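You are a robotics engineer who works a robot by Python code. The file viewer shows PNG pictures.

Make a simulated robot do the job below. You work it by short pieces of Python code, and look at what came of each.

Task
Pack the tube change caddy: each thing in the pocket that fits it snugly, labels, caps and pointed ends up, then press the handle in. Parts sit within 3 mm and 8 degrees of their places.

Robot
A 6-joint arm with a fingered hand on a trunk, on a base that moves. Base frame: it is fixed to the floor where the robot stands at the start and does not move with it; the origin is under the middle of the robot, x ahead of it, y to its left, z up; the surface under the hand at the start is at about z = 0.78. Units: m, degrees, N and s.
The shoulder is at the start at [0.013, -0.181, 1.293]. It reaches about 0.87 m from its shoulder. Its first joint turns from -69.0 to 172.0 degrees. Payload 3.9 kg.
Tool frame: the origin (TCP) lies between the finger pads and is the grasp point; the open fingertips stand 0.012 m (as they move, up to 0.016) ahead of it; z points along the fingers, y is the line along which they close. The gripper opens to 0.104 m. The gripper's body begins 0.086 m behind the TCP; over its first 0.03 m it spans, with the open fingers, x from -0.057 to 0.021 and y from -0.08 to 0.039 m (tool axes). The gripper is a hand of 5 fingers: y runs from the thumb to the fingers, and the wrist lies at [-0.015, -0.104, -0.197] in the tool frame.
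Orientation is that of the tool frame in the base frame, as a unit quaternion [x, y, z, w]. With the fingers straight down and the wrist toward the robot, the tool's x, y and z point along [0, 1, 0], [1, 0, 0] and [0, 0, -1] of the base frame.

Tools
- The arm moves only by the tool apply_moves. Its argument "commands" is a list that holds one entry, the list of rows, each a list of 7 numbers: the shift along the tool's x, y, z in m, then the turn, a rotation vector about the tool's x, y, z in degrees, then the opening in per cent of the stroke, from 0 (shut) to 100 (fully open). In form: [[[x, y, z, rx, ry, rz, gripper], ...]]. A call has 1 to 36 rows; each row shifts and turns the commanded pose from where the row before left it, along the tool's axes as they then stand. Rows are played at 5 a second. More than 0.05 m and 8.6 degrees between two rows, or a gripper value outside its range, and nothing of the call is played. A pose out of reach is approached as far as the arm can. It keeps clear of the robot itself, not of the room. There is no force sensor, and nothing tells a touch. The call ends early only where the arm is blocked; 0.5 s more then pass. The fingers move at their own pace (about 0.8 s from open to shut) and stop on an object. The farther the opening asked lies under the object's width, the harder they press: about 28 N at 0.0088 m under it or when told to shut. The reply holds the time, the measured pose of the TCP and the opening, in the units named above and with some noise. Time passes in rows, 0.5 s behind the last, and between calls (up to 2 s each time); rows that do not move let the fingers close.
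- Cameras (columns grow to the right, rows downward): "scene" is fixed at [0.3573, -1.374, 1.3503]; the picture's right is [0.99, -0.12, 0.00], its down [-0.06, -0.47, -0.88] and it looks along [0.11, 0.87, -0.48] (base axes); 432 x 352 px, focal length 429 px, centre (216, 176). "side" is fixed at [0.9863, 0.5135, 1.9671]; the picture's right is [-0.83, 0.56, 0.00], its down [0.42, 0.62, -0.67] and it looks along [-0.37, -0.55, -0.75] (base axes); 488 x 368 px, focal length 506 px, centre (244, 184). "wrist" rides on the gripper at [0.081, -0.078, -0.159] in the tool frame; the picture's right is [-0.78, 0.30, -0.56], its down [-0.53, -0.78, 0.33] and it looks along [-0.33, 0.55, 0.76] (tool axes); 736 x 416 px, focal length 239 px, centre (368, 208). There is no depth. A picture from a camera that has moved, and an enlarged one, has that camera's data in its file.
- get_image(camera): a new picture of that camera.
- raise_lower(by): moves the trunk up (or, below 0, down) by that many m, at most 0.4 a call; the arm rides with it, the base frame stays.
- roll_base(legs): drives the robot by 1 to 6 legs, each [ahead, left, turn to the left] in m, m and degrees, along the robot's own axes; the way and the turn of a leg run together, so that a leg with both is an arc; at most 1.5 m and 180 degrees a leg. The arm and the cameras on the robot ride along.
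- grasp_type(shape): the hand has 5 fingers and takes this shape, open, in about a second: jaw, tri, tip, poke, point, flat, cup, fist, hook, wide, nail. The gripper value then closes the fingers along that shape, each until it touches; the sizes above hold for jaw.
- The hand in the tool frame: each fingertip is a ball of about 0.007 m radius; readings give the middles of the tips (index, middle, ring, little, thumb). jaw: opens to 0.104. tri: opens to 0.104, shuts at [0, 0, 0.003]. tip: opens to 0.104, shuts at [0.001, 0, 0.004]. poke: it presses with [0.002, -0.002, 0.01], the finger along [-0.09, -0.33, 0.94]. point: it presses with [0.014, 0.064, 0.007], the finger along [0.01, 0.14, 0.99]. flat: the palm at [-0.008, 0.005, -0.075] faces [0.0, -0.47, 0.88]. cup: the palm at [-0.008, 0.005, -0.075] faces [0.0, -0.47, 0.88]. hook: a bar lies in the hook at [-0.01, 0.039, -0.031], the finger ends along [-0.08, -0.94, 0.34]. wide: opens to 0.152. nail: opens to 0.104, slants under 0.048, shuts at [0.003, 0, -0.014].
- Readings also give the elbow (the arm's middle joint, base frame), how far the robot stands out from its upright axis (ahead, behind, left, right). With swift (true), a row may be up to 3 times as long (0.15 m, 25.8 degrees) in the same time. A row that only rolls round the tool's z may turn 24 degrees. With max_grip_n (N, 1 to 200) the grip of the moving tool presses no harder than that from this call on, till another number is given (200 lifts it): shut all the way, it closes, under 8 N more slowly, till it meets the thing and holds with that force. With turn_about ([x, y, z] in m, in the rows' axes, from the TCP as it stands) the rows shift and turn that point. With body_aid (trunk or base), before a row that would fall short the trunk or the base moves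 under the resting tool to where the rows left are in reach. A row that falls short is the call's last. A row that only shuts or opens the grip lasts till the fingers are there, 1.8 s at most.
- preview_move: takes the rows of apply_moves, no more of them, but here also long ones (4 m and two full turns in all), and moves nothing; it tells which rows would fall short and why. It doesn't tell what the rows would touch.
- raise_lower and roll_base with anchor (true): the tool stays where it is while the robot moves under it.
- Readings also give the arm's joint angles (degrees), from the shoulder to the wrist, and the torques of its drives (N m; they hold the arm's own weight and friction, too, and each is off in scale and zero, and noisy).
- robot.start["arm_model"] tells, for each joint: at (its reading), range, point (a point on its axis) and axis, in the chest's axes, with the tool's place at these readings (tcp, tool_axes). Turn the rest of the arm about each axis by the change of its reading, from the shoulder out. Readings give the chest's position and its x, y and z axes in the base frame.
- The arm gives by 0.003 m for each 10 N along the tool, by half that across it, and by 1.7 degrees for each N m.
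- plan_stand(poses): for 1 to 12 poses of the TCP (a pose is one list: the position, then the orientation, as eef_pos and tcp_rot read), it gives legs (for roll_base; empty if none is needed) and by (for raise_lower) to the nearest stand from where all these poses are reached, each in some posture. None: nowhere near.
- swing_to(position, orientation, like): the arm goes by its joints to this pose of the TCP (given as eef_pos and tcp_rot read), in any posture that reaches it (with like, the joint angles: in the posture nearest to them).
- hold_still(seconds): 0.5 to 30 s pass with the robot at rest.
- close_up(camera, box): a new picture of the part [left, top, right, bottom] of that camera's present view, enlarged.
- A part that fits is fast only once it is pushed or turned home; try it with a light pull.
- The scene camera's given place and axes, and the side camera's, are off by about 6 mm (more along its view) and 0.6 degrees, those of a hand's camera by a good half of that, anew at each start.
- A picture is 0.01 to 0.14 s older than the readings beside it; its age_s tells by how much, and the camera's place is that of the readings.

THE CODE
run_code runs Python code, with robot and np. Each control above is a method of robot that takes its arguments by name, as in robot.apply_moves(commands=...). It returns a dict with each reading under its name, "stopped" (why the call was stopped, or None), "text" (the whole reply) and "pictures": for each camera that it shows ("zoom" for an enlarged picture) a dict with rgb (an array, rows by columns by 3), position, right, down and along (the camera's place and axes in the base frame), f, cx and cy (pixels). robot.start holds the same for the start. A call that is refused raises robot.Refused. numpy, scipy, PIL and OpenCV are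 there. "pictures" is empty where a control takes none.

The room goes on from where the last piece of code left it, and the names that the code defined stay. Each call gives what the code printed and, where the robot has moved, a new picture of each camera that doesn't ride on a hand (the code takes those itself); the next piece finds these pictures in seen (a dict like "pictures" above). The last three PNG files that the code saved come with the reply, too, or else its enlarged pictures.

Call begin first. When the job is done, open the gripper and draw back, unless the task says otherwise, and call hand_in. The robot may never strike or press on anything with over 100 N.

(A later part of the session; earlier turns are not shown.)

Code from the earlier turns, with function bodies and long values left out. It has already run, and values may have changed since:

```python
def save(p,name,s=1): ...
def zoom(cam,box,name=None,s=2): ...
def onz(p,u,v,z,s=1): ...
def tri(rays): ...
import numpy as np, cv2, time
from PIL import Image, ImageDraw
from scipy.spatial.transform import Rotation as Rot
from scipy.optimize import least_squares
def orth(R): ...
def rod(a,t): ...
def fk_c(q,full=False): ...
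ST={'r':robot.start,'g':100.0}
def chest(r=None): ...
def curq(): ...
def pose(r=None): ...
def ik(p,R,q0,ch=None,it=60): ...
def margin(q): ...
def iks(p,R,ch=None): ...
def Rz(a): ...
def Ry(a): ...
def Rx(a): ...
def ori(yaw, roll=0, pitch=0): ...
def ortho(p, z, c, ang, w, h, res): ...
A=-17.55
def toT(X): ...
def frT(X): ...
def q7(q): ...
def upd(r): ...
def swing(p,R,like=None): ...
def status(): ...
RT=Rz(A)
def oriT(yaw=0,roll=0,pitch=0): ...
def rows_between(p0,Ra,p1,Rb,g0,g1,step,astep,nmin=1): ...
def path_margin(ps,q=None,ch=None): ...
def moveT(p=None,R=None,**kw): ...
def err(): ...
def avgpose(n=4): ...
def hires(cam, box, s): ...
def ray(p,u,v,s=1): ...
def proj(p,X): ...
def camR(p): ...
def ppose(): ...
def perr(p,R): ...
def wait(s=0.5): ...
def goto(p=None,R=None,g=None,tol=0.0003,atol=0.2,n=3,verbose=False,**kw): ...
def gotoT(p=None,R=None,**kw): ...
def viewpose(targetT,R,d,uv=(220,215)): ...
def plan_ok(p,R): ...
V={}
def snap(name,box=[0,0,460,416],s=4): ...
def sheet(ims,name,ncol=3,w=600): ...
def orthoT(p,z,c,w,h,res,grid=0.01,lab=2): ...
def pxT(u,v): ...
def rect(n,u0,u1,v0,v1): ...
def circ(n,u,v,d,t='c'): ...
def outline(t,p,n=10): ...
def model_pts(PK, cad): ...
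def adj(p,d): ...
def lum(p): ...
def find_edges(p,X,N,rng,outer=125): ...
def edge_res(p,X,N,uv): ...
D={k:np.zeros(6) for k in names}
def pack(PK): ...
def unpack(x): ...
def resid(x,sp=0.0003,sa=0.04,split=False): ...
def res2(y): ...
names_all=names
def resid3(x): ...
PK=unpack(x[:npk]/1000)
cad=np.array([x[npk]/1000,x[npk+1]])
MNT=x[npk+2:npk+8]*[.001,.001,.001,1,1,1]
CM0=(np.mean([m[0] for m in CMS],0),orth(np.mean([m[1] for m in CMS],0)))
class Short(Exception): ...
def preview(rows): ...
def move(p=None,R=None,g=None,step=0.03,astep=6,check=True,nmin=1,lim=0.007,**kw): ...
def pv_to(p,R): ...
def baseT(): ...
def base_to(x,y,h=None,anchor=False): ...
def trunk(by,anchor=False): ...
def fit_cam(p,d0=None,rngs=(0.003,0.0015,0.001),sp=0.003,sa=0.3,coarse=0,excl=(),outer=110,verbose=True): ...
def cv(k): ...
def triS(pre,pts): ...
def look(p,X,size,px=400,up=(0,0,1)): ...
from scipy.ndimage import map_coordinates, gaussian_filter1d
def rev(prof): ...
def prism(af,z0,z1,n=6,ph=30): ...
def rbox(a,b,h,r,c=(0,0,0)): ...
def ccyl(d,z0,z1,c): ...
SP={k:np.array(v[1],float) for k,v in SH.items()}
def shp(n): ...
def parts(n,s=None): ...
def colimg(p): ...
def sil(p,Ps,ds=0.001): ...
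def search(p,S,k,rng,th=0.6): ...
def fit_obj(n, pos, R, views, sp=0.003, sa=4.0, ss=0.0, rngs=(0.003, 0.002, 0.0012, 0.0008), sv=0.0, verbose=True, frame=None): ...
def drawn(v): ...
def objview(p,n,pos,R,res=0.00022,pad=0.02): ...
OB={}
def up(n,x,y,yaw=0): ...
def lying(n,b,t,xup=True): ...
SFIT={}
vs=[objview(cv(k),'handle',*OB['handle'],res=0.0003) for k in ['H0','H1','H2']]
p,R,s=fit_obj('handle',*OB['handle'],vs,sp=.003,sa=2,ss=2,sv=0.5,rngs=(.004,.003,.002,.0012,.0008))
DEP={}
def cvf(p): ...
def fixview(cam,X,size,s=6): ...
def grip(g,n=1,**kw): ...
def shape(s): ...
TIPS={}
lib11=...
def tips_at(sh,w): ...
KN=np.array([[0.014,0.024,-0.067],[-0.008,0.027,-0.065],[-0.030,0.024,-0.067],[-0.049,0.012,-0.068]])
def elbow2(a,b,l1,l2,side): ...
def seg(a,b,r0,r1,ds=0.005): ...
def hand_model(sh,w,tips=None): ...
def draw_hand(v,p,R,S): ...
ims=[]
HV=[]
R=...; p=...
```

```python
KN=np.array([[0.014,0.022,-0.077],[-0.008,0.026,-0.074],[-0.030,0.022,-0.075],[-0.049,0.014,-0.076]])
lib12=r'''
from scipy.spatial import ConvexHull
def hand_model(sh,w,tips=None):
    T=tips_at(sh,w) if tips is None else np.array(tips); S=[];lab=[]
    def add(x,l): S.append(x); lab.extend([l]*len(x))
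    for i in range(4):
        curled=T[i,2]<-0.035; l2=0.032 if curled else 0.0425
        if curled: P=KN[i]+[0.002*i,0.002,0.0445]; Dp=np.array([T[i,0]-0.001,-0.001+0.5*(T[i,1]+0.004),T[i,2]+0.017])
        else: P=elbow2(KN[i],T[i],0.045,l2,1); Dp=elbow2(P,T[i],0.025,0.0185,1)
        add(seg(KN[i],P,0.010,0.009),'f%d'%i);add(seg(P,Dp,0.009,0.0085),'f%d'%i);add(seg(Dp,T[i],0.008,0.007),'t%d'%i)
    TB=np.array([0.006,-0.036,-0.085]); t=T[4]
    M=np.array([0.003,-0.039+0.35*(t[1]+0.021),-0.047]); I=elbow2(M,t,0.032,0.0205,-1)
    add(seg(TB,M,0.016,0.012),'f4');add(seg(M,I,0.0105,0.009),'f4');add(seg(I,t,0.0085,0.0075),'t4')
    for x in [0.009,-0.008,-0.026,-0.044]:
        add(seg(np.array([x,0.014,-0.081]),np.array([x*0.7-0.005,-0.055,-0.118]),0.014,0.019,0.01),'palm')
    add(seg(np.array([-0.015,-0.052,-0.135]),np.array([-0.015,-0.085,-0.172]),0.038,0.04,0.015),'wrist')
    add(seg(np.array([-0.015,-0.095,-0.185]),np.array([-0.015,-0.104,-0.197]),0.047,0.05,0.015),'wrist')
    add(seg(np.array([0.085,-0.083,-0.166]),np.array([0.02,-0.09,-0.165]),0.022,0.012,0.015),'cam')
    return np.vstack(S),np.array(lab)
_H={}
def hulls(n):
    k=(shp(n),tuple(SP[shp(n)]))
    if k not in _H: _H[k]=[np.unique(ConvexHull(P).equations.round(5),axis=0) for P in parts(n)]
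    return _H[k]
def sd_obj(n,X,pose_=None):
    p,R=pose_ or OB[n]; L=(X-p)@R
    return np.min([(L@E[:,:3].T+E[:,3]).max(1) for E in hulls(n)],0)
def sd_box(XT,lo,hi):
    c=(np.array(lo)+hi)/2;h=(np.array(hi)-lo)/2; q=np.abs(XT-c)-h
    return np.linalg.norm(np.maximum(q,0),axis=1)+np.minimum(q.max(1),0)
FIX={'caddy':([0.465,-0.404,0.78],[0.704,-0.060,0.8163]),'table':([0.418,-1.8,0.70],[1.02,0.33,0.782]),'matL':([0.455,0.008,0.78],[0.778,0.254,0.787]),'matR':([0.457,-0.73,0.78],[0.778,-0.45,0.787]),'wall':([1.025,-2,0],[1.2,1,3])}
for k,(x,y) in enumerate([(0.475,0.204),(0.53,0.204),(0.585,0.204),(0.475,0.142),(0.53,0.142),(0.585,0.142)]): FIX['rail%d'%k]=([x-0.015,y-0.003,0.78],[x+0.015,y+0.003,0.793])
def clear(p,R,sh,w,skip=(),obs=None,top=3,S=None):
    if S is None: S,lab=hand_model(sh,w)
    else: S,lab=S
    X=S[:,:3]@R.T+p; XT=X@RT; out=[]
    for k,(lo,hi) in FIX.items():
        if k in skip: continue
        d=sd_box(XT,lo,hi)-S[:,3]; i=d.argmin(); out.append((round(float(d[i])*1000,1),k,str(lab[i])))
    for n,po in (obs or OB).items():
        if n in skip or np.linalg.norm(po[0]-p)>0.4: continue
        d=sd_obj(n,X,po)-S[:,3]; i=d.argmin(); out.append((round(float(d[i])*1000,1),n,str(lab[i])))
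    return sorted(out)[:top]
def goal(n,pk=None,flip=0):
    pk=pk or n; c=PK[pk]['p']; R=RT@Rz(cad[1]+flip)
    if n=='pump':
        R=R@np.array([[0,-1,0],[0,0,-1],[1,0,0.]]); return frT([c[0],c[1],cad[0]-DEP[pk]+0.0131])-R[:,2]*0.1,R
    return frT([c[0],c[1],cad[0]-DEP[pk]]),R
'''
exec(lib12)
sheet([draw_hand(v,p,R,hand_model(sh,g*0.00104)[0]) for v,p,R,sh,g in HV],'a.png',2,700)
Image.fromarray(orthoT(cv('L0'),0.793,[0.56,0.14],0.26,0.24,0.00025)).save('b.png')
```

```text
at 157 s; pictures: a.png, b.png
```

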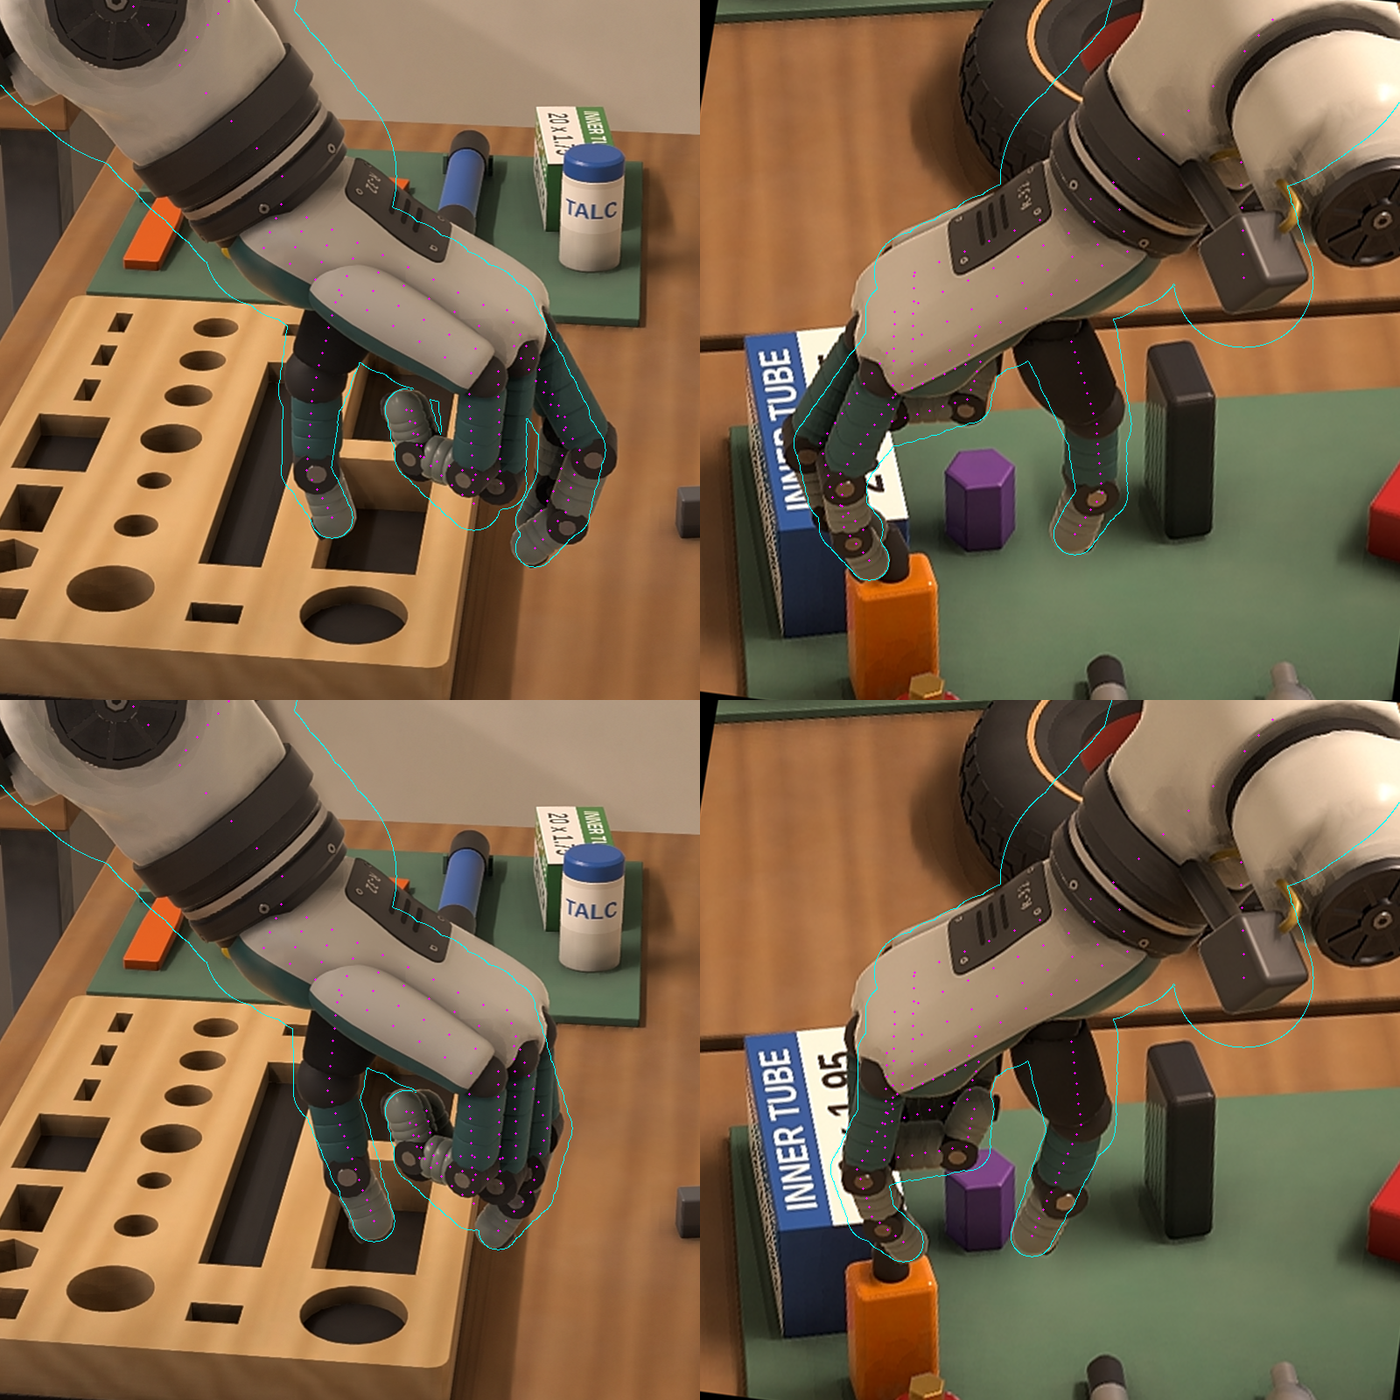

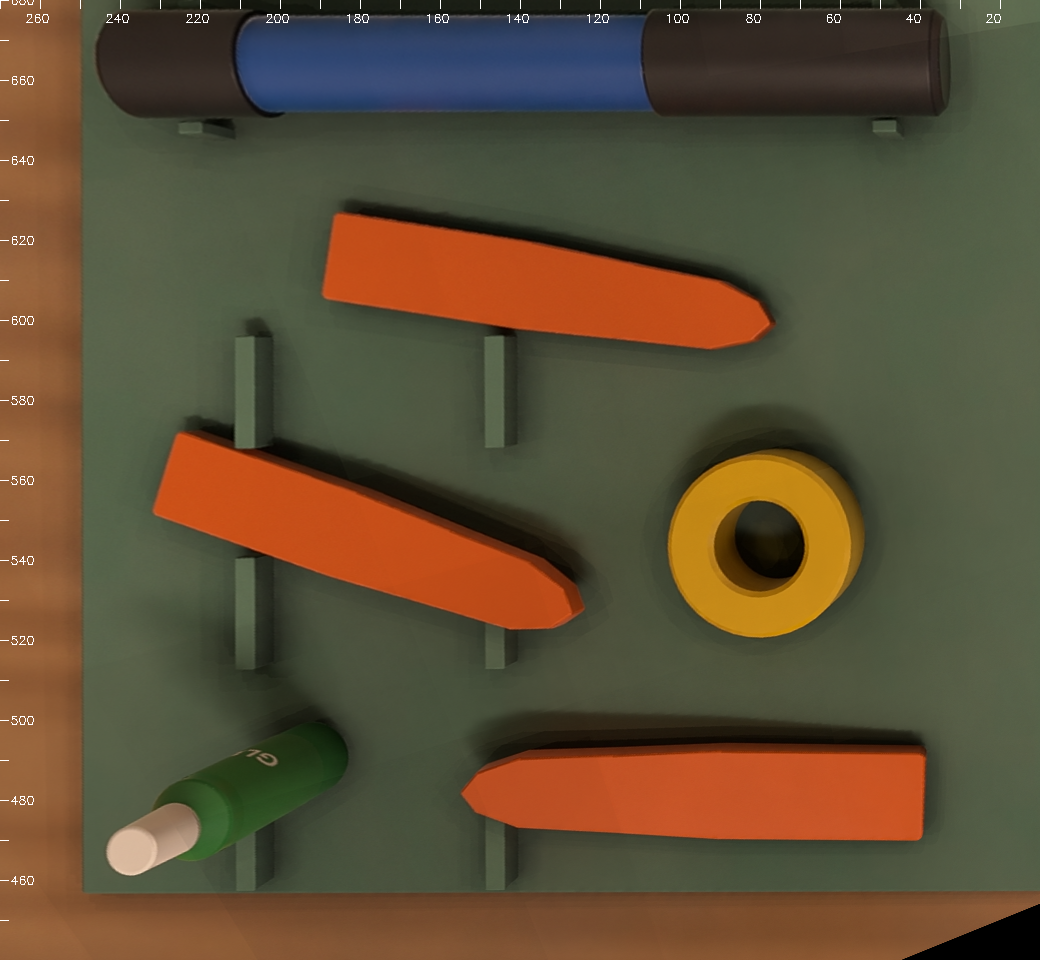

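```python
for k,(x,y) in enumerate([(0.4715,0.209),(0.527,0.209),(0.5823,0.209),(0.4715,0.1465),(0.527,0.1465),(0.5823,0.1465)]): FIX['rail%d'%k]=([x-0.014,y-0.0025,0.78],[x+0.014,y+0.0025,0.795])
lib13=r'''
CH0=(np.array([-0.026,-0.004,1.293]),chest(robot.start)[1])
def chest_for(b,dz=0):
    Rb=Rz(b[2]+A); return frT([b[0],b[1],0])+Rb@(CH0[0]+[0,0,dz]),Rb@CH0[1]
def qscore(q,ch=None):
    pp,RR,pts,axs=fk_c(q,True); J=np.r_[np.cross(axs,pp-pts).T,0.3*axs.T]; sm=np.linalg.svd(J,compute_uv=False)[-1]
    body=np.min([np.linalg.norm(np.maximum(np.abs(x[:2]-[0.026,0])-[0.10,0.12],0))-0.17+max(0,x[2]+0.12) for x in [pts[2],pts[3],pts[4]]])
    s=min(margin(q),(sm-0.02)*500,body*300+15)
    if ch is not None:
        W=pts[2:]@ch[1].T+ch[0]; WT=W@RT
        for w in WT:
            if w[0]>0.34: s=min(s,(w[2]-0.93)*500)
    return s,sm,body
NSEED=[np.array(x,float) for x in [(20,25,90,10,-75,10),(30,20,70,-30,-80,80),(30,35,70,55,-80,-70),(10,10,100,-80,-50,100),(10,30,100,80,-50,-100),(10,10,100,0,-50,100),(10,10,100,0,-50,-100),(10,30,100,80,-50,0),(10,10,100,-80,-50,0)]]
def ikbest(p,R,ch,seeds=NSEED):
    best=(-99,None)
    for s in seeds:
        q,e=ik(p,R,s,ch,25)
        if e<1e-3 and q[4]<0:
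            sc=qscore(q,ch)[0]
            if sc>best[0]: best=(sc,q)
            if sc>8: break
    return best
def stand_score(poses,b,dz=0,seeds=NSEED):
    ch=chest_for(b,dz); s,q=ikbest(*poses[0],ch,seeds); qs=[q]
    if q is None or s<-5: return -99,None
    for (p0,Ra),(p1,Rb) in zip(poses[:-1],poses[1:]):
        for p,R in rows_between(p0,Ra,p1,Rb,0,0,0.08,15)[1]:
            q2,e=ik(p,R,q,ch,15)
            if e>1e-3 or np.abs(q2-q).max()>60: return -99,None
            q=q2; s=min(s,qscore(q,ch)[0])
            if s<-5: return -99,None
        qs.append(q)
    return s,qs
def find_stand(poses,xs=(-0.06,0.0,0.07),hs=(-20,0,18,35),dys=np.arange(-0.35,0.61,0.08),dz=0,top=4,seeds=NSEED):
    yc=np.mean([toT(p)[1] for p,R in poses]); out=[]
    for x in xs:
        for y in sorted(set(np.round(np.minimum(yc+dys,0.05),2))):
            for h in hs:
                s,qs=stand_score(poses,(x,y,h),dz,seeds)
                if qs is not None: out.append((round(s,1),(x,float(y),h),[np.round(q).astype(int).tolist() for q in qs]))
    return sorted(out,key=lambda o:-o[0])[:top]
def gpose(po,G): return po[0]+po[1]@G[0],po[1]@G[1]
def raised(po,dz): return po[0]+[0,0,dz],po[1]
'''
exec(lib13)
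for k in names_all+['R0','R3','L0','L2']: print(k,np.round(qscore(V[k]['q']),3),end='; ')
print(np.round(qscore(np.array([24,-19,100,-31,-87,11.])),3))
# trial: top-down grasps (object frame): tool y along object's x
def Gtop(z,yaw=0,dy=0): return (np.array([0,dy,z]),ori(yaw))
OB0=dict(OB)
sim=dict(OB)
Gp=(np.array([0.006,0,0.1]),np.array([[0,0,-1],[0,-1,0],[-1,0,0.]]))
print(RT.T@gpose(OB['pump'],Gp)[1],np.linalg.det(Gp[1]))
for n,sh,w,G in [('pump','tri',.034,Gp),('tubeS','tri',.054,Gtop(.041)),('tape','tri',.054,Gtop(.018)),('hex','tip',.034,Gtop(.028,-60)),('tubeL','tri',.060,Gtop(.048)),('patch','tri',.044,Gtop(.022)),('infl','tri',.038,Gtop(.028)),('multi','tri',.030,Gtop(.064)),('oil','tri',.042,Gtop(.052)),('glue','tip',.028,Gtop(.043)),('talc','tri',.046,Gtop(.063))]:
    g=goal(n)
    if n in('glue','talc','tape','infl'): sim[n]=(sim[n][0],RT.copy()); 
    if n=='hex': g=(g[0],g[1]@Rz(60))
    a=clear(*gpose(sim[n],G),sh,w,skip=[n],obs=sim,top=2); b=clear(*gpose(g,G),sh,w-0.004,skip=[n],obs=sim,top=2); sim[n]=g
    print(n,'pick',a,'place',b)
```

```text
c0 [7.023 0.034 0.165]; c1 [-2.225  0.016  0.213]; c2 [25.3    0.093  0.047]; c3 [24.3    0.077  0.115]; c4 [25.355  0.071  0.14 ]; c5 [35.706  0.091  0.11 ]; c6 [11.675  0.043  0.117]; c7 [-6.861  0.127 -0.073]; c8 [-2.061  0.118 -0.057]; R0 [7.6   0.049 0.022]; R3 [24.835  0.07   0.146]; L0 [17.426  0.055  0.058]; L2 [-1.215  0.124 -0.054]; [-15.754   0.13   -0.103]
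[[-0.0026  0.9988  0.0495]
 [ 1.      0.0026  0.001 ]
 [ 0.0009  0.0495 -0.9988]] 1.0
pump pick [(5.3, 'tubeS', 'f1'), (7.7, 'matL', 't4')] place [(-4.7, 'caddy', 't1'), (29.6, 'table', 't1')]
tubeS pick [(26.0, 'talc', 'f3'), (29.8, 'matL', 't1')] place [(2.3, 'caddy', 't1'), (6.6, 'pump', 't4')]
tape pick [(5.2, 'levA', 't4'), (5.4, 'levC', 't0')] place [(-2.4, 'caddy', 't1'), (22.0, 'tubeS', 't0')]
hex pick [(-8.5, 'tubeL', 'f0'), (17.9, 'matR', 't4')] place [(-1.0, 'caddy', 't4'), (33.3, 'table', 't4')]
tubeL pick [(37.0, 'matR', 't1'), (41.8, 'table', 't1')] place [(6.9, 'pump', 't4'), (9.3, 'caddy', 't1')]
patch pick [(10.6, 'matR', 't1'), (15.6, 'table', 't1')] place [(-2.0, 'caddy', 't1'), (32.3, 'table', 't1')]
infl pick [(-7.9, 'oil', 'f3'), (16.2, 'matR', 't1')] place [(0.1, 'caddy', 't1'), (0.7, 'patch', 't4')]
multi pick [(52.4, 'matR', 't1'), (57.4, 'table', 't1')] place [(20.2, 'hex', 't1'), (24.6, 'caddy', 't1')]
oil pick [(40.6, 'matR', 't1'), (45.6, 'table', 't1')] place [(12.3, 'caddy', 't1'), (19.2, 'hex', 't0')]
glue pick [(21.8, 'levB', 't0'), (26.1, 'rail0', 't4')] place [(2.1, 'multi', 'f4'), (8.0, 'caddy', 't4')]
talc pick [(51.7, 'matL', 't1'), (56.7, 'table', 't1')] place [(4.8, 'oil', 't4'), (11.1, 'hex', 't4')]
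at 157 s; pictures: none, as the robot has not moved
```

```python
lib13=lib13.replace('body*300+15','body*300+30'); exec(lib13)
lib14=r'''
def est_pose():
    p,R=ppose(); w=ST['w']; pc=np.array(w['position'])-R@CM0[0]
    Rq=pose()[1]; return (p+pc)/2,orth(0.6*R+0.4*Rq)
def tool_from_cam(v):
    # v: true camera; undo the mount offset
    Rr=camR(v)@Rot.from_rotvec(np.radians(MNT[3:])).as_matrix().T; pr=v['position']-Rr@MNT[:3]
    R=Rr@CM0[1].T; return pr-R@CM0[0],R
def hit_hull(o,X,E,po):
    p,R=po; ol=(o-p)@R; L=(X-p)@R; a=ol@E[:,:3].T+E[:,3]; b=(L-ol)@E[:,:3].T
    with np.errstate(divide='ignore',invalid='ignore'):
        t=-a/b
    t0=np.where(b<0,t,-1e9).max(1); t1=np.where(b>0,t,1e9).min(1); d=np.linalg.norm(L-ol,axis=1)
    return (t0<t1)&(t0<1-0.002/d)&(t1>0)
def make_vis(o,hand=None,skip=(),grow=0.0007,extra=None,caddy=True):
    obs={k:v for k,v in OB.items() if k not in skip}; obs.update(extra or {})
    def vis(X):
        ok=np.ones(len(X),bool)
        if hand is not None:
            d=X-o; L=np.linalg.norm(d,axis=1); u=d/L[:,None]; c=hand[:,:3]-o; t=np.clip(u@c.T,0,L[:,None])
            d2=(c*c).sum(1)[None]-2*t*(u@c.T)+t*t; ok&=~(d2<(hand[:,3]+0.0012)**2).any(1)
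        for n,po in obs.items():
            for E in hulls(n): ok&=~hit_hull(o,X,E-[0,0,0,grow],po)
        if caddy: ok&=~((X[:,2]<cad[0]+0.0003)&(sd_box(X@RT,*FIX['caddy'])<0.001))
        return ok
    return vis
def hand_world(p,R,wrist=False):
    S,lab=hand_model(ST['shape'],0,ST['r']['fingertips'])
    if wrist: S=S[~np.isin(lab,['cam','wrist'])]
    return np.c_[S[:,:3]@R.T+p,S[:,3]]
_sil0=sil if 'vis' not in sil.__code__.co_consts else _sil0
def sil(p,Ps,ds=0.001):
    S,k=_sil0(p,Ps,ds)
    if 'vis' in p:
        X=np.vstack(Ps); X3=X[S[:,0].astype(int)]*(1-S[:,2:3])+X[S[:,1].astype(int)]*S[:,2:3]; S=S[p['vis'](X3)]
    return S,k
def cad_pts():
    X,N,ids=model_pts(PK,cad); return X,N,ids
def fit_cam2(p,d0,vis,rngs=(0.003,0.0015,0.0008),sp=0.0008,sa=0.1,outer=95,verbose=True):
    X,N,ids=cad_pts(); k=vis(X)&vis(X+N*0.003); X=X[k];N=N[k]; d0=np.array(d0,float); d=d0.copy(); lum(p)
    for rng in rngs:
        uv,ok=find_edges(adj(p,d),X,N,rng,outer)
        if ok.sum()<15: print('  cam fit: too few edges'); return d0
        c=0.08 if rng==rngs[-1] else 0.25
        def f(y):
            e=edge_res(adj(p,y),X[ok],N[ok],uv[ok])*1000/c
            return np.r_[np.sign(e)*np.sqrt(np.log1p(e*e))*0.5,(y[:3]-d0[:3])/sp,(y[3:]-d0[3:])/sa]
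        d=least_squares(f,d,x_scale=[.001]*3+[.1]*3).x
    e=np.abs(edge_res(adj(p,d),X[ok],N[ok],uv[ok]))*1000
    if verbose: print('  cam fit %d/%d med %.3f'%((e<0.25).sum(),ok.sum(),np.median(e)),np.round((d-d0)*[1000,1000,1000,1,1,1],2))
    return d
def wrist_pic(X,s=4,pad=12):
    ppose(); w=adj(ST['w'],MNT); ahead=(X-w['position'])@w['along']>0.02; uv=proj(w,X[ahead])
    l,t=np.maximum(uv.min(0)-pad,0); r,b=np.minimum(uv.max(0)+pad,[736,416])
    h=hires('wrist',[int(l),int(t),int(np.ceil(r)),int(np.ceil(b))],s); lum(h); return h
def measure(n,G=None,over_caddy=True,cams=('scene','side'),sp=0.002,sa=2.0,rngs=(0.003,0.002,0.0012,0.0008),out='m.png',ss=0,sv=(0.03,0.25,0.25)):
    # G: tool pose in the object's frame (held), None: the thing lies at OB[n]
    wait(0.5); p,R=est_pose()
    def objp(p,R):
        if G is None: return OB[n]
        Ro=R@G[1].T; return p-Ro@G[0],Ro
    po=objp(p,R); X=np.vstack(parts(n))@po[1].T+po[0]
    if over_caddy:
        C=cad_pts()[0]; C=C[np.linalg.norm(C-X.mean(0),axis=1)<0.13]; w=adj(ST['w'],MNT); uv=proj(w,C)
        C=C[((C-w['position'])@w['along']>0.02)&(uv[:,0]>20)&(uv[:,0]<460)&(uv[:,1]>20)&(uv[:,1]<416)]
        h=wrist_pic(np.vstack([X,C]))
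        d=fit_cam2(h,MNT,make_vis(adj(h,MNT)['position'],hand_world(p,R,True),skip=[n],extra={n:po},caddy=False))
        wv=adj(h,d); p,R=tool_from_cam(wv); po=objp(p,R)
    else:
        h=wrist_pic(X); wv=adj(h,MNT); p,R=tool_from_cam(wv); po=objp(p,R)
    vs=[objview(wv,n,*po,res=0.0002)]; vs[0]['vis']=make_vis(wv['position'],hand_world(p,R,True),skip=[n])
    X=np.vstack(parts(n))@po[1].T+po[0]; c=(X.min(0)+X.max(0))/2; size=2*np.linalg.norm(X-c,axis=1).max()+0.015
    for cam in cams:
        f=fixview(cam,c,size); v=objview(f,n,*po,res=0.0003); v['vis']=make_vis(f['position'],hand_world(p,R),skip=[n]); vs.append(v)
    svs=[sv[0] if over_caddy else 0.5]+[(sv[1] if over_caddy else 0.8)]*len(cams)
    p2,R2,s=fit_obj(n,*po,vs,sp=sp,sa=sa,rngs=rngs,sv=np.array(svs),ss=ss)
    ST['vs']=vs; ST['tool']=(p,R); ST['wv']=wv; ST['s']=s
    if out: sheet([drawn(v) for v in vs],out,3,600)
    G2=(R2.T@(p-p2),R2.T@R)
    return (p2,R2),G2
def rel(dp,dR=None,about=None,**kw):
    # shift (base frame) and turn (base frame, about a point) of the commanded pose
    p,R=ST['cmd']; dR=np.eye(3) if dR is None else dR; c=p if about is None else about
    return move(c+dR@(p-c)+np.array(dp),dR@R,**kw)
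def goto(p,R,g=None,n=2,tol=0.001,**kw):
    move(p,R,g,**kw)
    for i in range(n):
        wait(0.5); pe,Re=est_pose(); e=np.array(p)-pe; a=np.degrees(Rot.from_matrix(R@Re.T).magnitude())
        ST['cmd']=(pe,Re)
        if np.linalg.norm(e)<tol and a<0.3: break
        move(p,R,check=False)
    return e
def tipsmm(): return (np.array(ST['r']['fingertips'])*1000).round(1).tolist()
def pct(w): return float(np.clip(w/0.104*100,0,100))
'''
exec(lib14)
lying('pump',[662.5,232.5,800],[663.0,32.5,800])
pk=gpose(OB['pump'],Gp); pl=gpose(goal('pump'),Gp); print(toT(pk[0]),toT(pl[0]),RT.T@pl[1])
t0=time.time()
for o in find_stand([raised(pk,0.1),pk]): print(o)
for o in find_stand([raised(pl,0.1),pl]): print(o)
for o in find_stand([pk,raised(pk,0.1),raised(pl,0.1),pl]): print(o)
print(time.time()-t0)
```

```text
[0.6627 0.1325 0.806 ] [ 0.5993 -0.2323  0.8232] [[-0.0032  1.      0.    ]
 [ 1.      0.0032  0.    ]
 [ 0.      0.     -1.    ]]
(np.float64(14.7), (-0.06, 0.05, 35), [[41, 7, 59, -15, -68, 34], [43, 6, 36, -20, -48, 41]])
(np.float64(14.7), (0.0, -0.06, 35), [[43, -7, 55, -29, -69, 42], [44, -6, 32, -34, -50, 54]])
(np.float64(14.7), (0.0, 0.02, 35), [[34, 0, 72, -21, -74, 35], [32, 0, 55, -24, -57, 43]])
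(np.float64(14.7), (0.0, 0.05, 35), [[31, 3, 77, -17, -76, 34], [29, 3, 61, -20, -59, 40]])
(np.float64(23.3), (-0.06, -0.18, 35), [[18, 24, 95, 3, -81, 34], [15, 19, 81, -2, -64, 36]])
(np.float64(23.3), (-0.06, -0.1, 35), [[7, 40, 100, 17, -75, 42], [6, 31, 85, 9, -61, 38]])
(np.float64(23.3), (-0.06, -0.02, 18), [[26, 22, 85, 11, -75, 15], [24, 18, 71, 9, -58, 14]])
(np.float64(23.3), (-0.06, 0.05, 18), [[23, 32, 84, 22, -71, 14], [22, 27, 69, 19, -56, 10]])
(8.3, (0.0, 0.05, 18), [[43, -12, 34, -33, -46, 40], [42, -15, 56, -28, -65, 29], [9, 39, 100, 25, -72, 25], [8, 30, 86, 19, -58, 19]])
(np.float64(6.9), (0.0, -0.08, 35), [[49, -7, 22, -38, -46, 60], [45, -8, 50, -31, -67, 44], [-12, 54, 114, 21, -71, 59], [-8, 36, 99, 9, -61, 47]])
(np.float64(-3.9), (-0.06, 0.0, 35), [[55, 2, 12, -30, -38, 53], [47, 2, 48, -20, -64, 38], [-18, 70, 100, 35, -52, 60], [-5, 47, 85, 23, -50, 42]])
(np.float64(-5.0), (0.07, 0.0, 18), [[32, -21, 50, -41, -53, 41], [33, -25, 67, -39, -68, 29], [-2, 35, 117, 18, -78, 32], [-4, 25, 103, 10, -63, 26]])
19.289736032485962
at 157 s; pictures: none, as the robot has not moved
```

```python
lib13=lib13.replace('(w[2]-0.93)*500','(w[2]-0.89)*500'); exec(lib13)
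shape('tri')
moveT([0.62,-0.42,0.96],oriT(10))
base_to(0.0,0.03,28); status()
grip(pct(0.033))
goto(*raised(pk,0.05))
po,G2=measure('pump',None,over_caddy=False,sp=[.002,.002,.0005],sa=[.3,.1,1])
print(toT(po[0])*1000,toT(po[1][:,2]),'tool',toT(ST['tool'][0])*1000,tipsmm())
```

```text
t 163.1 T-pos [0.5949 0.0906 0.9613] w 0.1029 q [ 26.9  -4.2  97.8  -9.3 -87.5   6.1] base [0.011, 0.021, 10.6] trunk [-0.396, 0.061]
pump d [ 0.15 -0.07 -1.12 -0.33  0.    0.12] sd [0.37 0.38 0.34 0.04 0.1  0.02] inl ['210/286', '195/222', '179/261']  [ 0.02 -0.33  0.15  0.77  0.04  0.43]
[662.4655 232.4306 798.3689] [ 0.0046 -1.      0.0057] tool [663.8141 132.1019 856.5574] [[9.1, 23.8, 4.4], [-8.4, 24.2, 4.2], [-26.1, -7.1, -55.8], [-37.4, -8.2, -62.7], [0.1, -25.0, 3.3]]
at 169 s; pictures: scene, side, m.png
```

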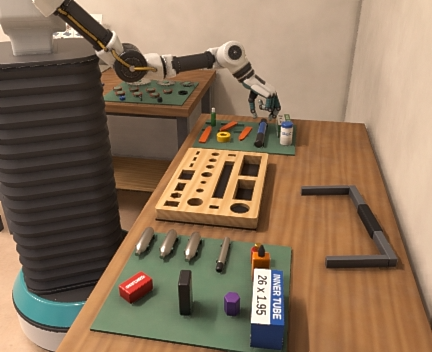

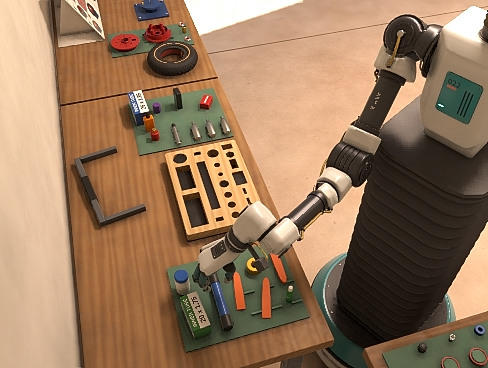

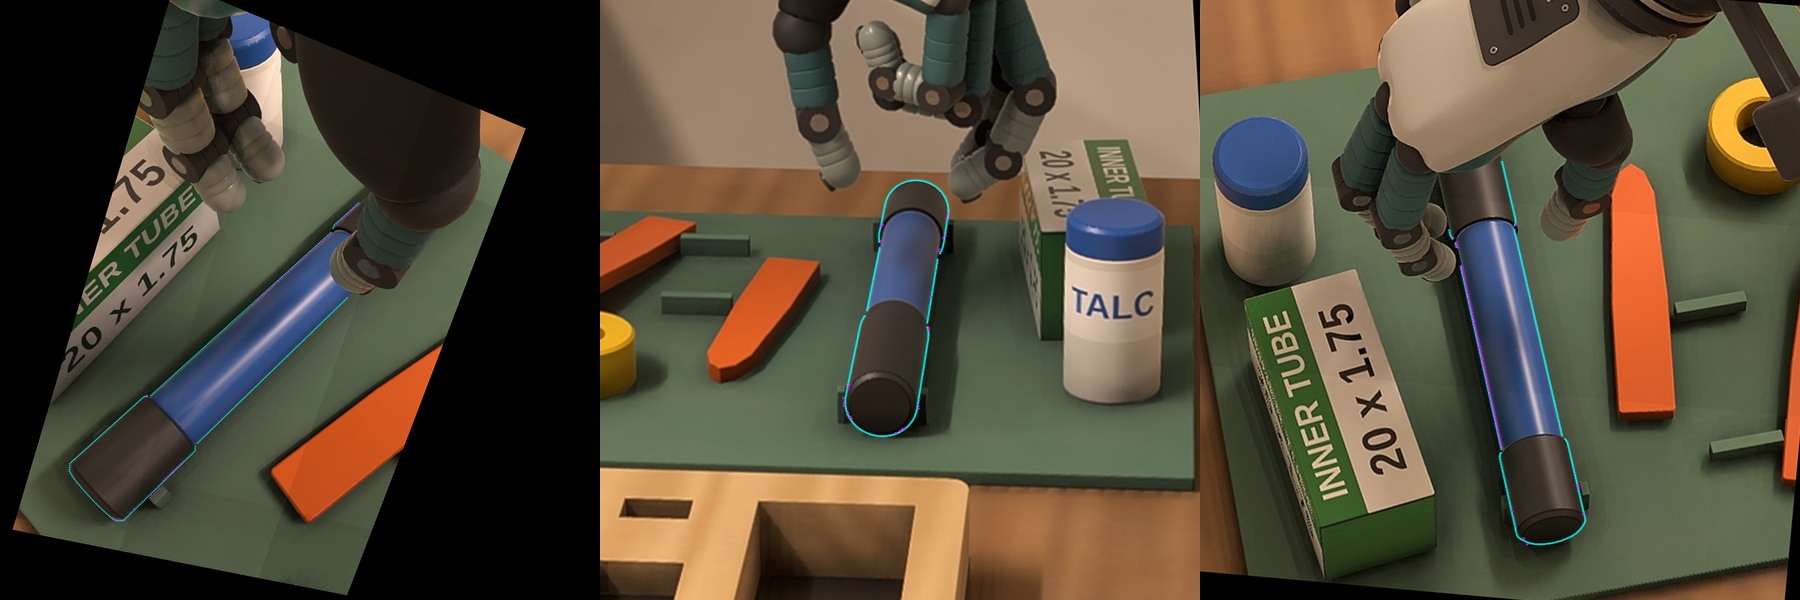

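```python
OB['pump']=po
tgt=frT([0.6629,0.1324,0.8052])
rel(tgt-ST['tool'][0],step=0.012); wait(0.5)
print(toT(est_pose()[0])*1000)
r=grip(0,max_grip_n=14); wait(0.5); print(ST['r']['gripper_width'],tipsmm())
rel([0,0,0.03],step=0.006)
print(ST['r']['gripper_width'],tipsmm())
Gh=(OB['pump'][1].T@(tgt-OB['pump'][0]),OB['pump'][1].T@pk[1])
po,Gh=measure('pump',Gh,over_caddy=False,sa=[2,.1,2])
print(toT(po[0])*1000,toT(po[1][:,2]),Gh[0]*1000)
```

```text
[664.7076 132.2429 805.7973]
0.0164 [[7.9, 13.0, 3.8], [-8.8, 12.6, 4.3], [-25.2, -7.9, -60.3], [-35.8, -7.9, -66.1], [-0.1, -18.3, 2.7]]
0.0161 [[7.9, 13.0, 3.8], [-8.8, 12.6, 4.3], [-25.8, -5.0, -65.7], [-37.0, -4.4, -70.6], [-0.1, -18.3, 2.7]]
pump d [-1.45 -0.74 -1.59  1.12  0.   -0.54] sd [0.36 0.38 0.39 0.12 0.1  0.03] inl ['211/226', '97/142', '128/200']  [ 0.51  0.05  1.05  1.31 -0.72  0.9 ]
[663.7069 233.8359 829.7645] [-0.0031 -0.9999 -0.0161] [ 8.0471 -1.524  99.1756]
at 175 s; pictures: scene, side, m.png
```

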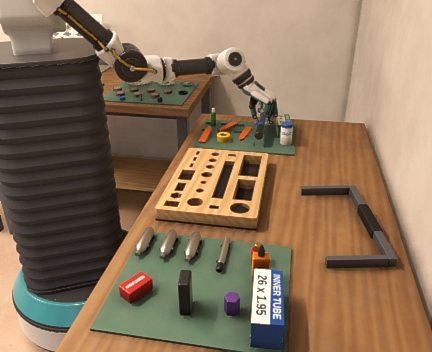

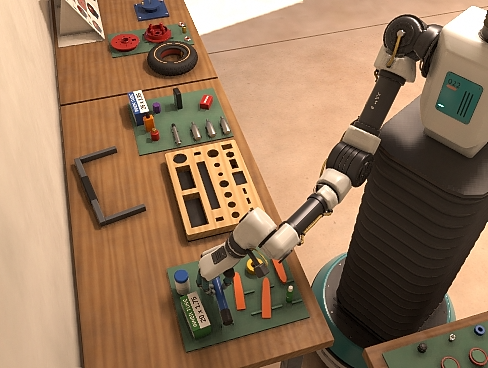

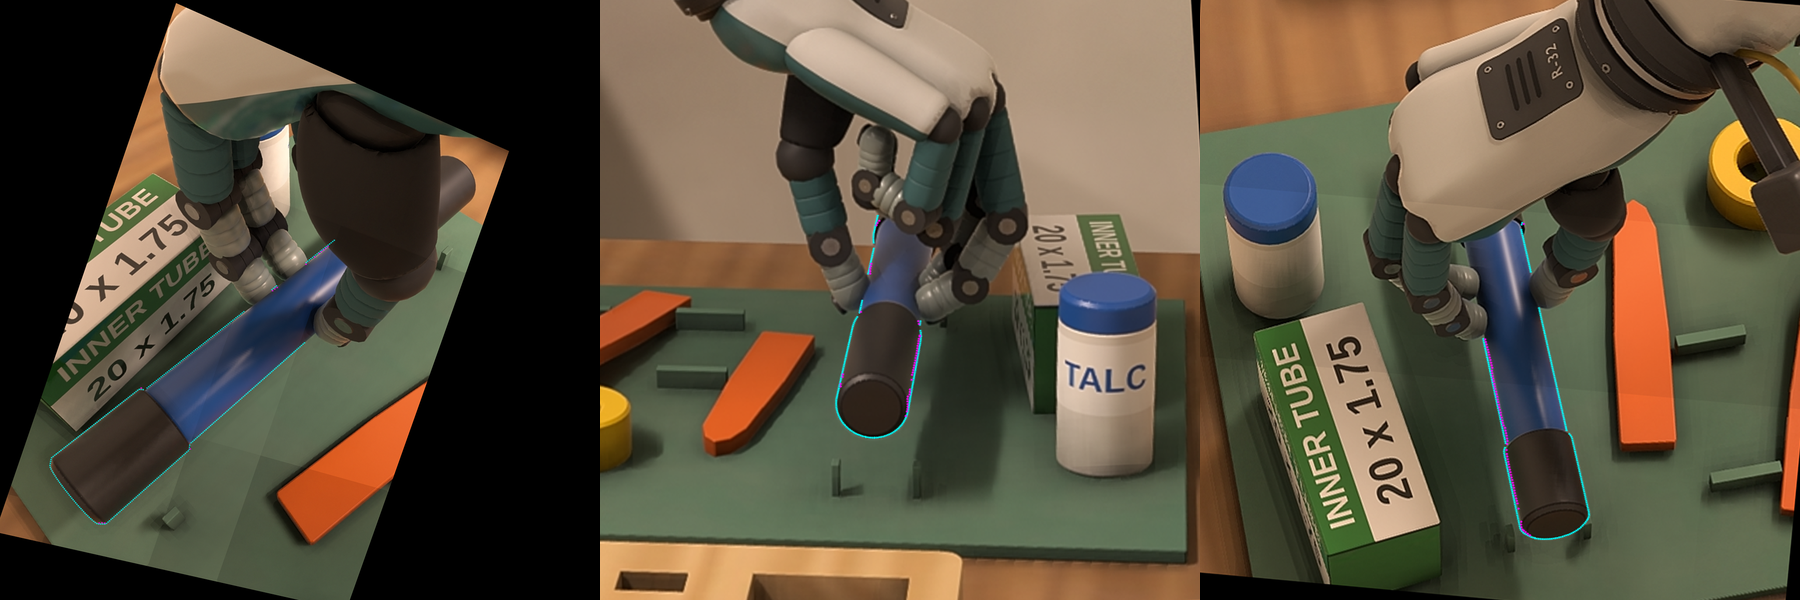

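```python
rel([0,0,0.08],step=0.02)
base_to(-0.02,-0.14,25); print(ST['r']['gripper_width'],tipsmm())
gp=goal('pump')
h=gpose(raised(gp,0.06),Gh); move(*h); 
h=gpose(raised(gp,0.022),Gh); move(*h,step=0.012); status()
po,Gh=measure('pump',Gh,sa=[2,.1,2],ss=[.3,.3,.5,.5,1])
def report(n,po,gp):
    d=toT(po[0]-gp[0])*1000; a=np.degrees(RT.T@Rot.from_matrix(po[1]@gp[1].T).as_rotvec()); L=np.vstack(parts(n))[:,2].max()
    print(n,'origin off',np.round(d,2),'far end off',np.round(toT(po[0]+po[1][:,2]*L-gp[0]-gp[1][:,2]*L)*1000,2),'rot',np.round(a,2))
report('pump',po,gp); print(Gh[0]*1000,tipsmm())
```

```text
0.0157 [[8.5, 12.8, 4.2], [-8.8, 12.6, 4.3], [-24.5, -3.3, -65.1], [-37.0, -4.4, -70.6], [-1.0, -18.0, 2.5]]
t 183.1 T-pos [ 0.6001 -0.2328  0.8474] w 0.0157 q [ 15.7  12.2  88.3  -3.7 -69.8  24.8] base [-0.0677, -0.1246, 7.7] trunk [-0.396, 0.061]
  cam fit 441/441 med 0.034 [-1.49  0.32 -0.54  0.04 -0.11 -0.03]
pump d [-0.62 -0.13  1.24  0.17 -0.    0.24] sd [0.09 0.06 0.19 0.08 0.1  0.03] inl ['220/226', '136/152', '188/198'] ('s', array([ 26. , 199.8,  35. ,  68.3,  23. ])) [-0.01 -0.01 -0.32  0.15  0.37  0.19]
pump origin off [-0.88 -0.94 24.01] far end off [ 0.42 -0.93 23.13] rot [0.25 0.06 0.37]
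[ 6.8429 -2.1085 99.0426] [[8.5, 12.8, 4.2], [-8.8, 12.6, 4.3], [-24.5, -3.3, -65.1], [-37.0, -4.4, -70.6], [-1.0, -18.0, 2.5]]
at 184 s; pictures: scene, side, m.png
```

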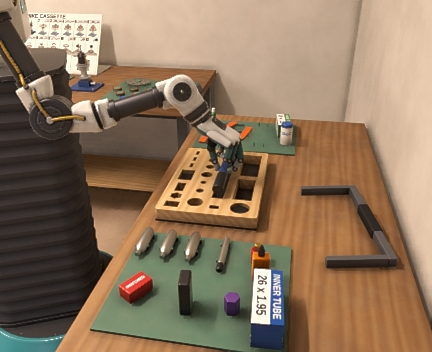

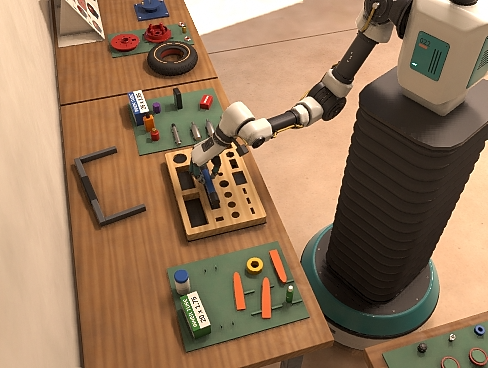

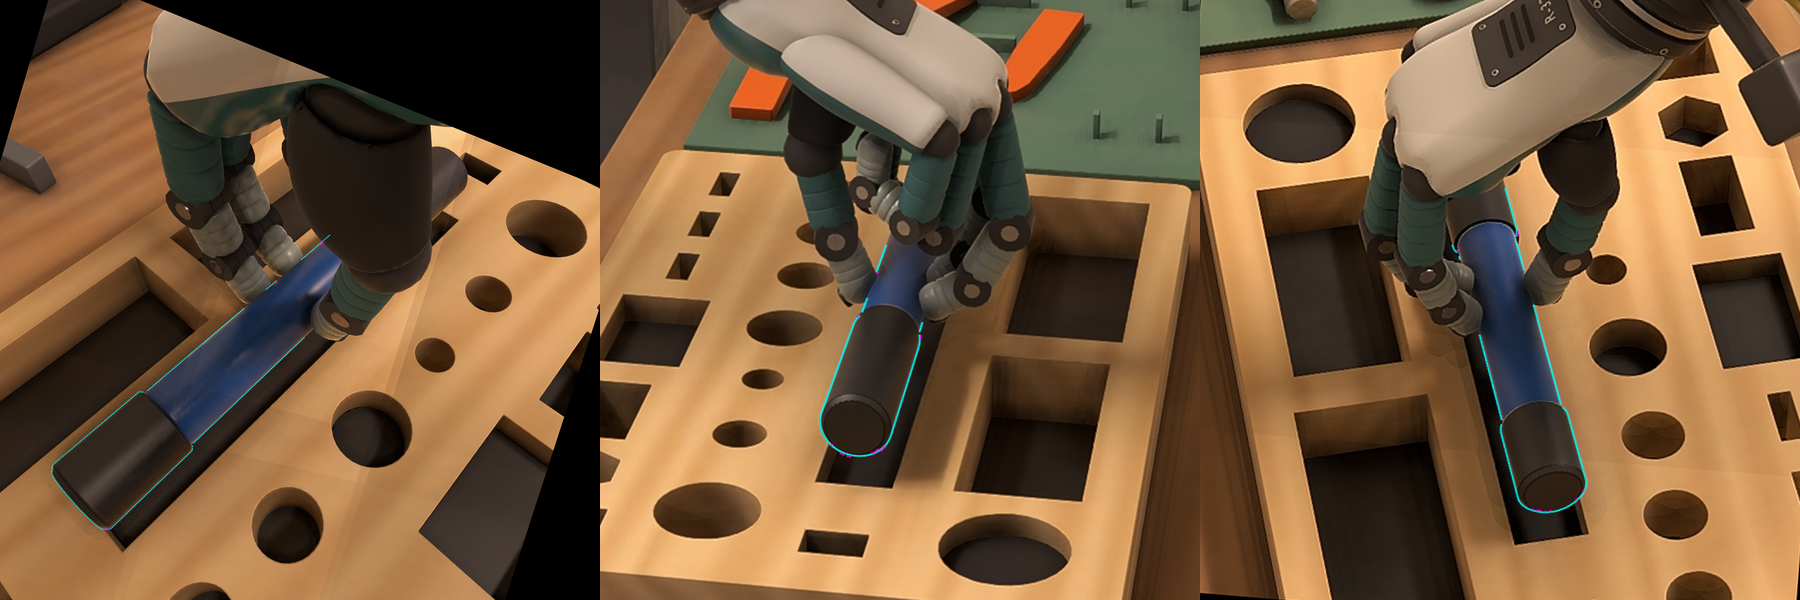

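```python
SP['pump']=np.array([26,199.9,35,68.3,23.])
ROUND=('pump','co','gauge','talc','glue','tape','infl')
def align(n,po,gp,dz,rot=True,**kw):
    if shp(n) in ROUND:
        v=np.cross(po[1][:,2],gp[1][:,2]); dR=Rot.from_rotvec(v/max(np.linalg.norm(v),1e-9)*np.arcsin(min(1,np.linalg.norm(v)))).as_matrix()
    else: dR=gp[1]@po[1].T
    if not rot: dR=np.eye(3)
    # the turn is about the thing's origin; the commanded pose gets the same change as the true one needs
    pt,Rt=ST['tool']; new=gp[0]+[0,0,dz]+dR@(pt-po[0]); p,R=ST['cmd']
    kw.setdefault('step',0.008)
    return move(p+(new-pt),dR@R,**kw)
align('pump',po,gp,0.014)
po,Gh=measure('pump',Gh,sa=[1,.1,1],sp=0.001,rngs=(.002,.0012,.0008)); report('pump',po,gp); print(Gh[0]*1000)
```

```text
cam fit 444/444 med 0.034 [-0.41 -0.57  0.3   0.01  0.02  0.04]
pump d [ 0.05  0.   -0.12  0.   -0.01  0.  ] sd [0.09 0.05 0.17 0.08 0.1  0.03] inl ['222/227', '127/147', '172/194']  [-0.   -0.01 -0.21  0.06  0.31  0.24]
pump origin off [-0.46  1.31 12.91] far end off [-0.86  1.31 13.6 ] rot [-0.2  -0.   -0.11]
[ 6.9581 -2.0586 99.0438]
at 185 s; pictures: scene, side, m.png
```

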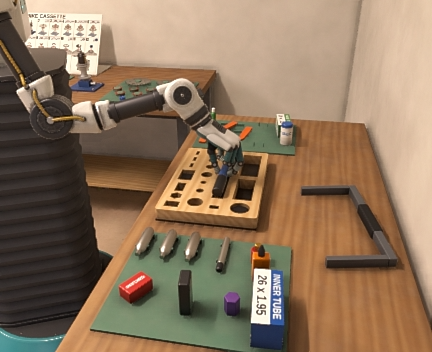

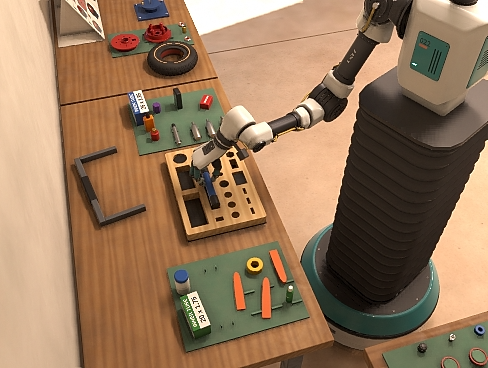

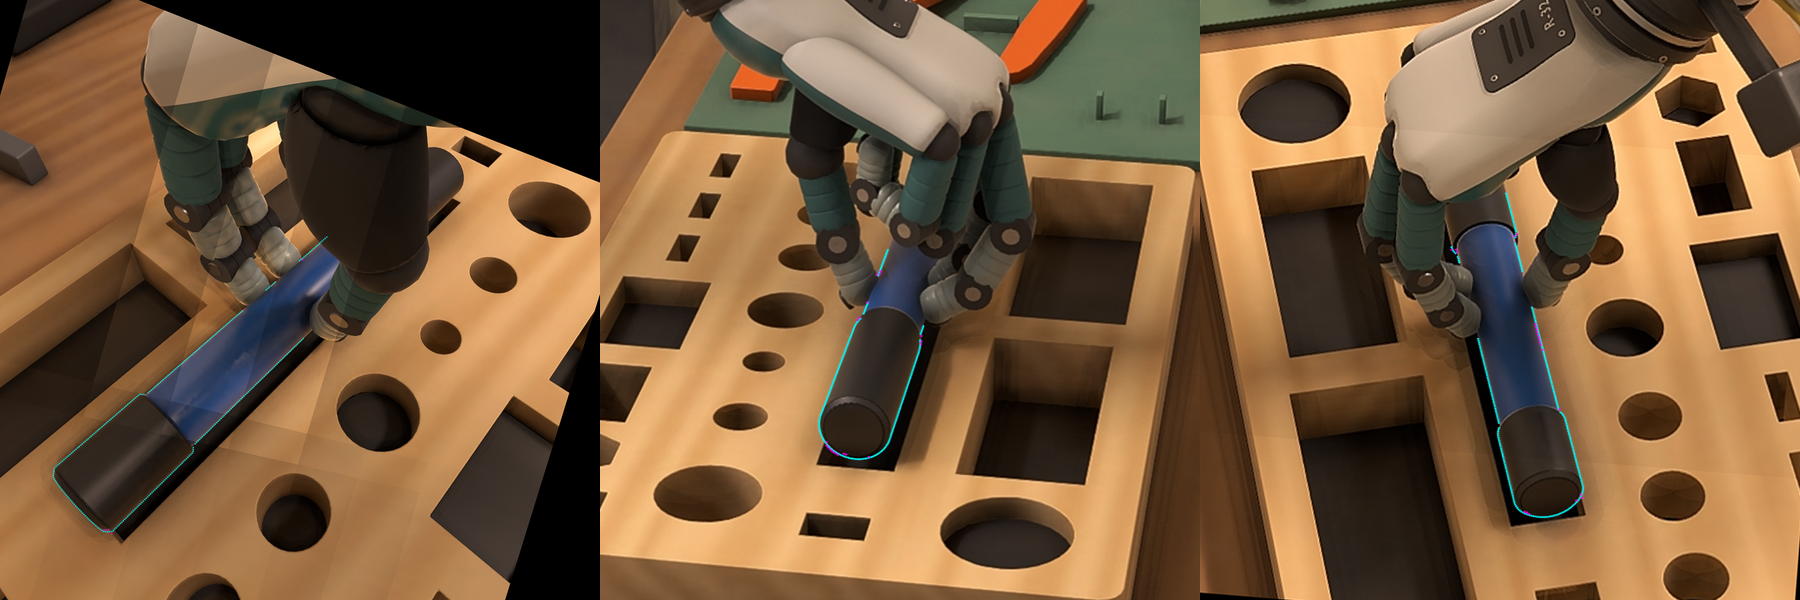

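```python
lib15=r'''
def track(box=(60,150,460,376),held=None,verbose=False):
    p,R=est_pose(); h=robot.close_up(camera='wrist',box=list(box))['pictures']['zoom']; h=dict(h); lum(h); ex={}
    if held: 
        Ro=R@held[1][1].T; ex={held[0]:(p-Ro@held[1][0],Ro)}
    d=fit_cam2(h,MNT,make_vis(adj(h,MNT)['position'],hand_world(p,R,True),skip=list(ex),extra=ex,caddy=False),verbose=verbose)
    ST['tool']=tool_from_cam(adj(h,d)); return ST['tool']
'''
exec(lib15)
rel([0,0,0.012],step=0.006); wait(0.5)
p0,R0_=track(held=('pump',Gh),verbose=True); c0=ST['cmd'][0].copy()
def tl(tag):
    p,R=track(held=('pump',Gh)); print(tag,'cmd',np.round(toT(ST['cmd'][0]-c0)*1000,2),'vis',np.round(toT(p-p0)*1000,2),'read',np.round(toT(pose()[0]-p0)*1000,2),'rot',np.round(np.degrees(RT.T@Rot.from_matrix(R@R0_.T).as_rotvec()),2))
wait(1);tl('wait')
for d in [[0,0,0],[0,0,0],[0,-.5,0],[0,-.5,0],[0,-.5,0],[0,.5,0],[0,.5,0],[0,.5,0],[.5,0,0],[.5,0,0],[-.5,0,0],[-.5,0,0],[0,0,-3],[0,0,-3],[0,0,3],[0,0,3]]:
    rel(frT(d)/1000,check=False); wait(0.5); tl(d)
```

```text
cam fit 399/405 med 0.045 [-1.15 -0.42 -1.28  0.01  0.11  0.02]
wait cmd [0. 0. 0.] vis [ 0.   -0.49 -0.19] read [-0.24 -2.23  0.58] rot [-0.01  0.02 -0.01]
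[0, 0, 0] cmd [0. 0. 0.] vis [ 0.03 -0.45 -0.16] read [-0.24 -2.23  0.68] rot [-0.02  0.01 -0.01]
[0, 0, 0] cmd [0. 0. 0.] vis [ 0.01 -0.43 -0.16] read [-0.24 -2.23  0.58] rot [-0.01  0.01 -0.01]
[0, -0.5, 0] cmd [ 0.  -0.5  0. ] vis [ 0.01 -0.44 -0.16] read [-0.24 -2.23  0.58] rot [-0.01  0.01 -0.01]
[0, -0.5, 0] cmd [ 0. -1.  0.] vis [ 0.01 -0.44 -0.15] read [-0.24 -2.23  0.58] rot [-0.02  0.   -0.01]
[0, -0.5, 0] cmd [ 0.  -1.5  0. ] vis [ 0.17 -1.47  0.03] read [-0.88 -1.18  0.48] rot [-0.04 -0.02 -0.01]
[0, 0.5, 0] cmd [ 0. -1.  0.] vis [ 0.2  -1.44  0.05] read [-0.82 -1.05  0.58] rot [-0.03 -0.02 -0.01]
[0, 0.5, 0] cmd [ 0.  -0.5  0. ] vis [ 0.2  -1.41  0.04] read [-0.82 -1.05  0.48] rot [-0.02 -0.01 -0.01]
[0, 0.5, 0] cmd [0. 0. 0.] vis [ 0.2  -1.42  0.06] read [-0.82 -1.05  0.48] rot [-0.03 -0.02 -0.01]
[0.5, 0, 0] cmd [0.5 0.  0. ] vis [ 0.2  -1.12  0.87] read [ 0.06 -1.19  0.68] rot [-0.02  0.   -0.01]
[0.5, 0, 0] cmd [1. 0. 0.] vis [ 1.16 -0.55  0.71] read [ 1.63 -0.17  0.38] rot [-0.02 -0.01 -0.01]
[-0.5, 0, 0] cmd [0.5 0.  0. ] vis [ 0.02 -0.18  0.07] read [ 0.89 -0.82  0.28] rot [-0.03 -0.02 -0.  ]
[-0.5, 0, 0] cmd [0. 0. 0.] vis [ 0.05 -0.17  0.13] read [ 0.89 -0.82  0.28] rot [-0.03 -0.01 -0.01]
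[0, 0, -3] cmd [ 0.  0. -3.] vis [-0.25 -0.94 -2.7 ] read [-1.84 -1.79 -3.52] rot [-0.03 -0.02 -0.01]
[0, 0, -3] cmd [ 0.  0. -6.] vis [-0.33 -0.62 -5.95] read [-1.14 -1.05 -5.82] rot [-0.03  0.   -0.01]
[0, 0, 3] cmd [ 0.  0. -3.] vis [-0.38  0.06 -2.55] read [-1.03 -0.07 -2.62] rot [-0.04 -0.01  0.  ]
[0, 0, 3] cmd [0. 0. 0.] vis [ 0.01  0.11 -0.01] read [1.23 0.43 1.78] rot [-0.04  0.01 -0.01]
at 202 s; pictures: scene, side, 873_zoom.png, 877_zoom.png, 881_zoom.png
```

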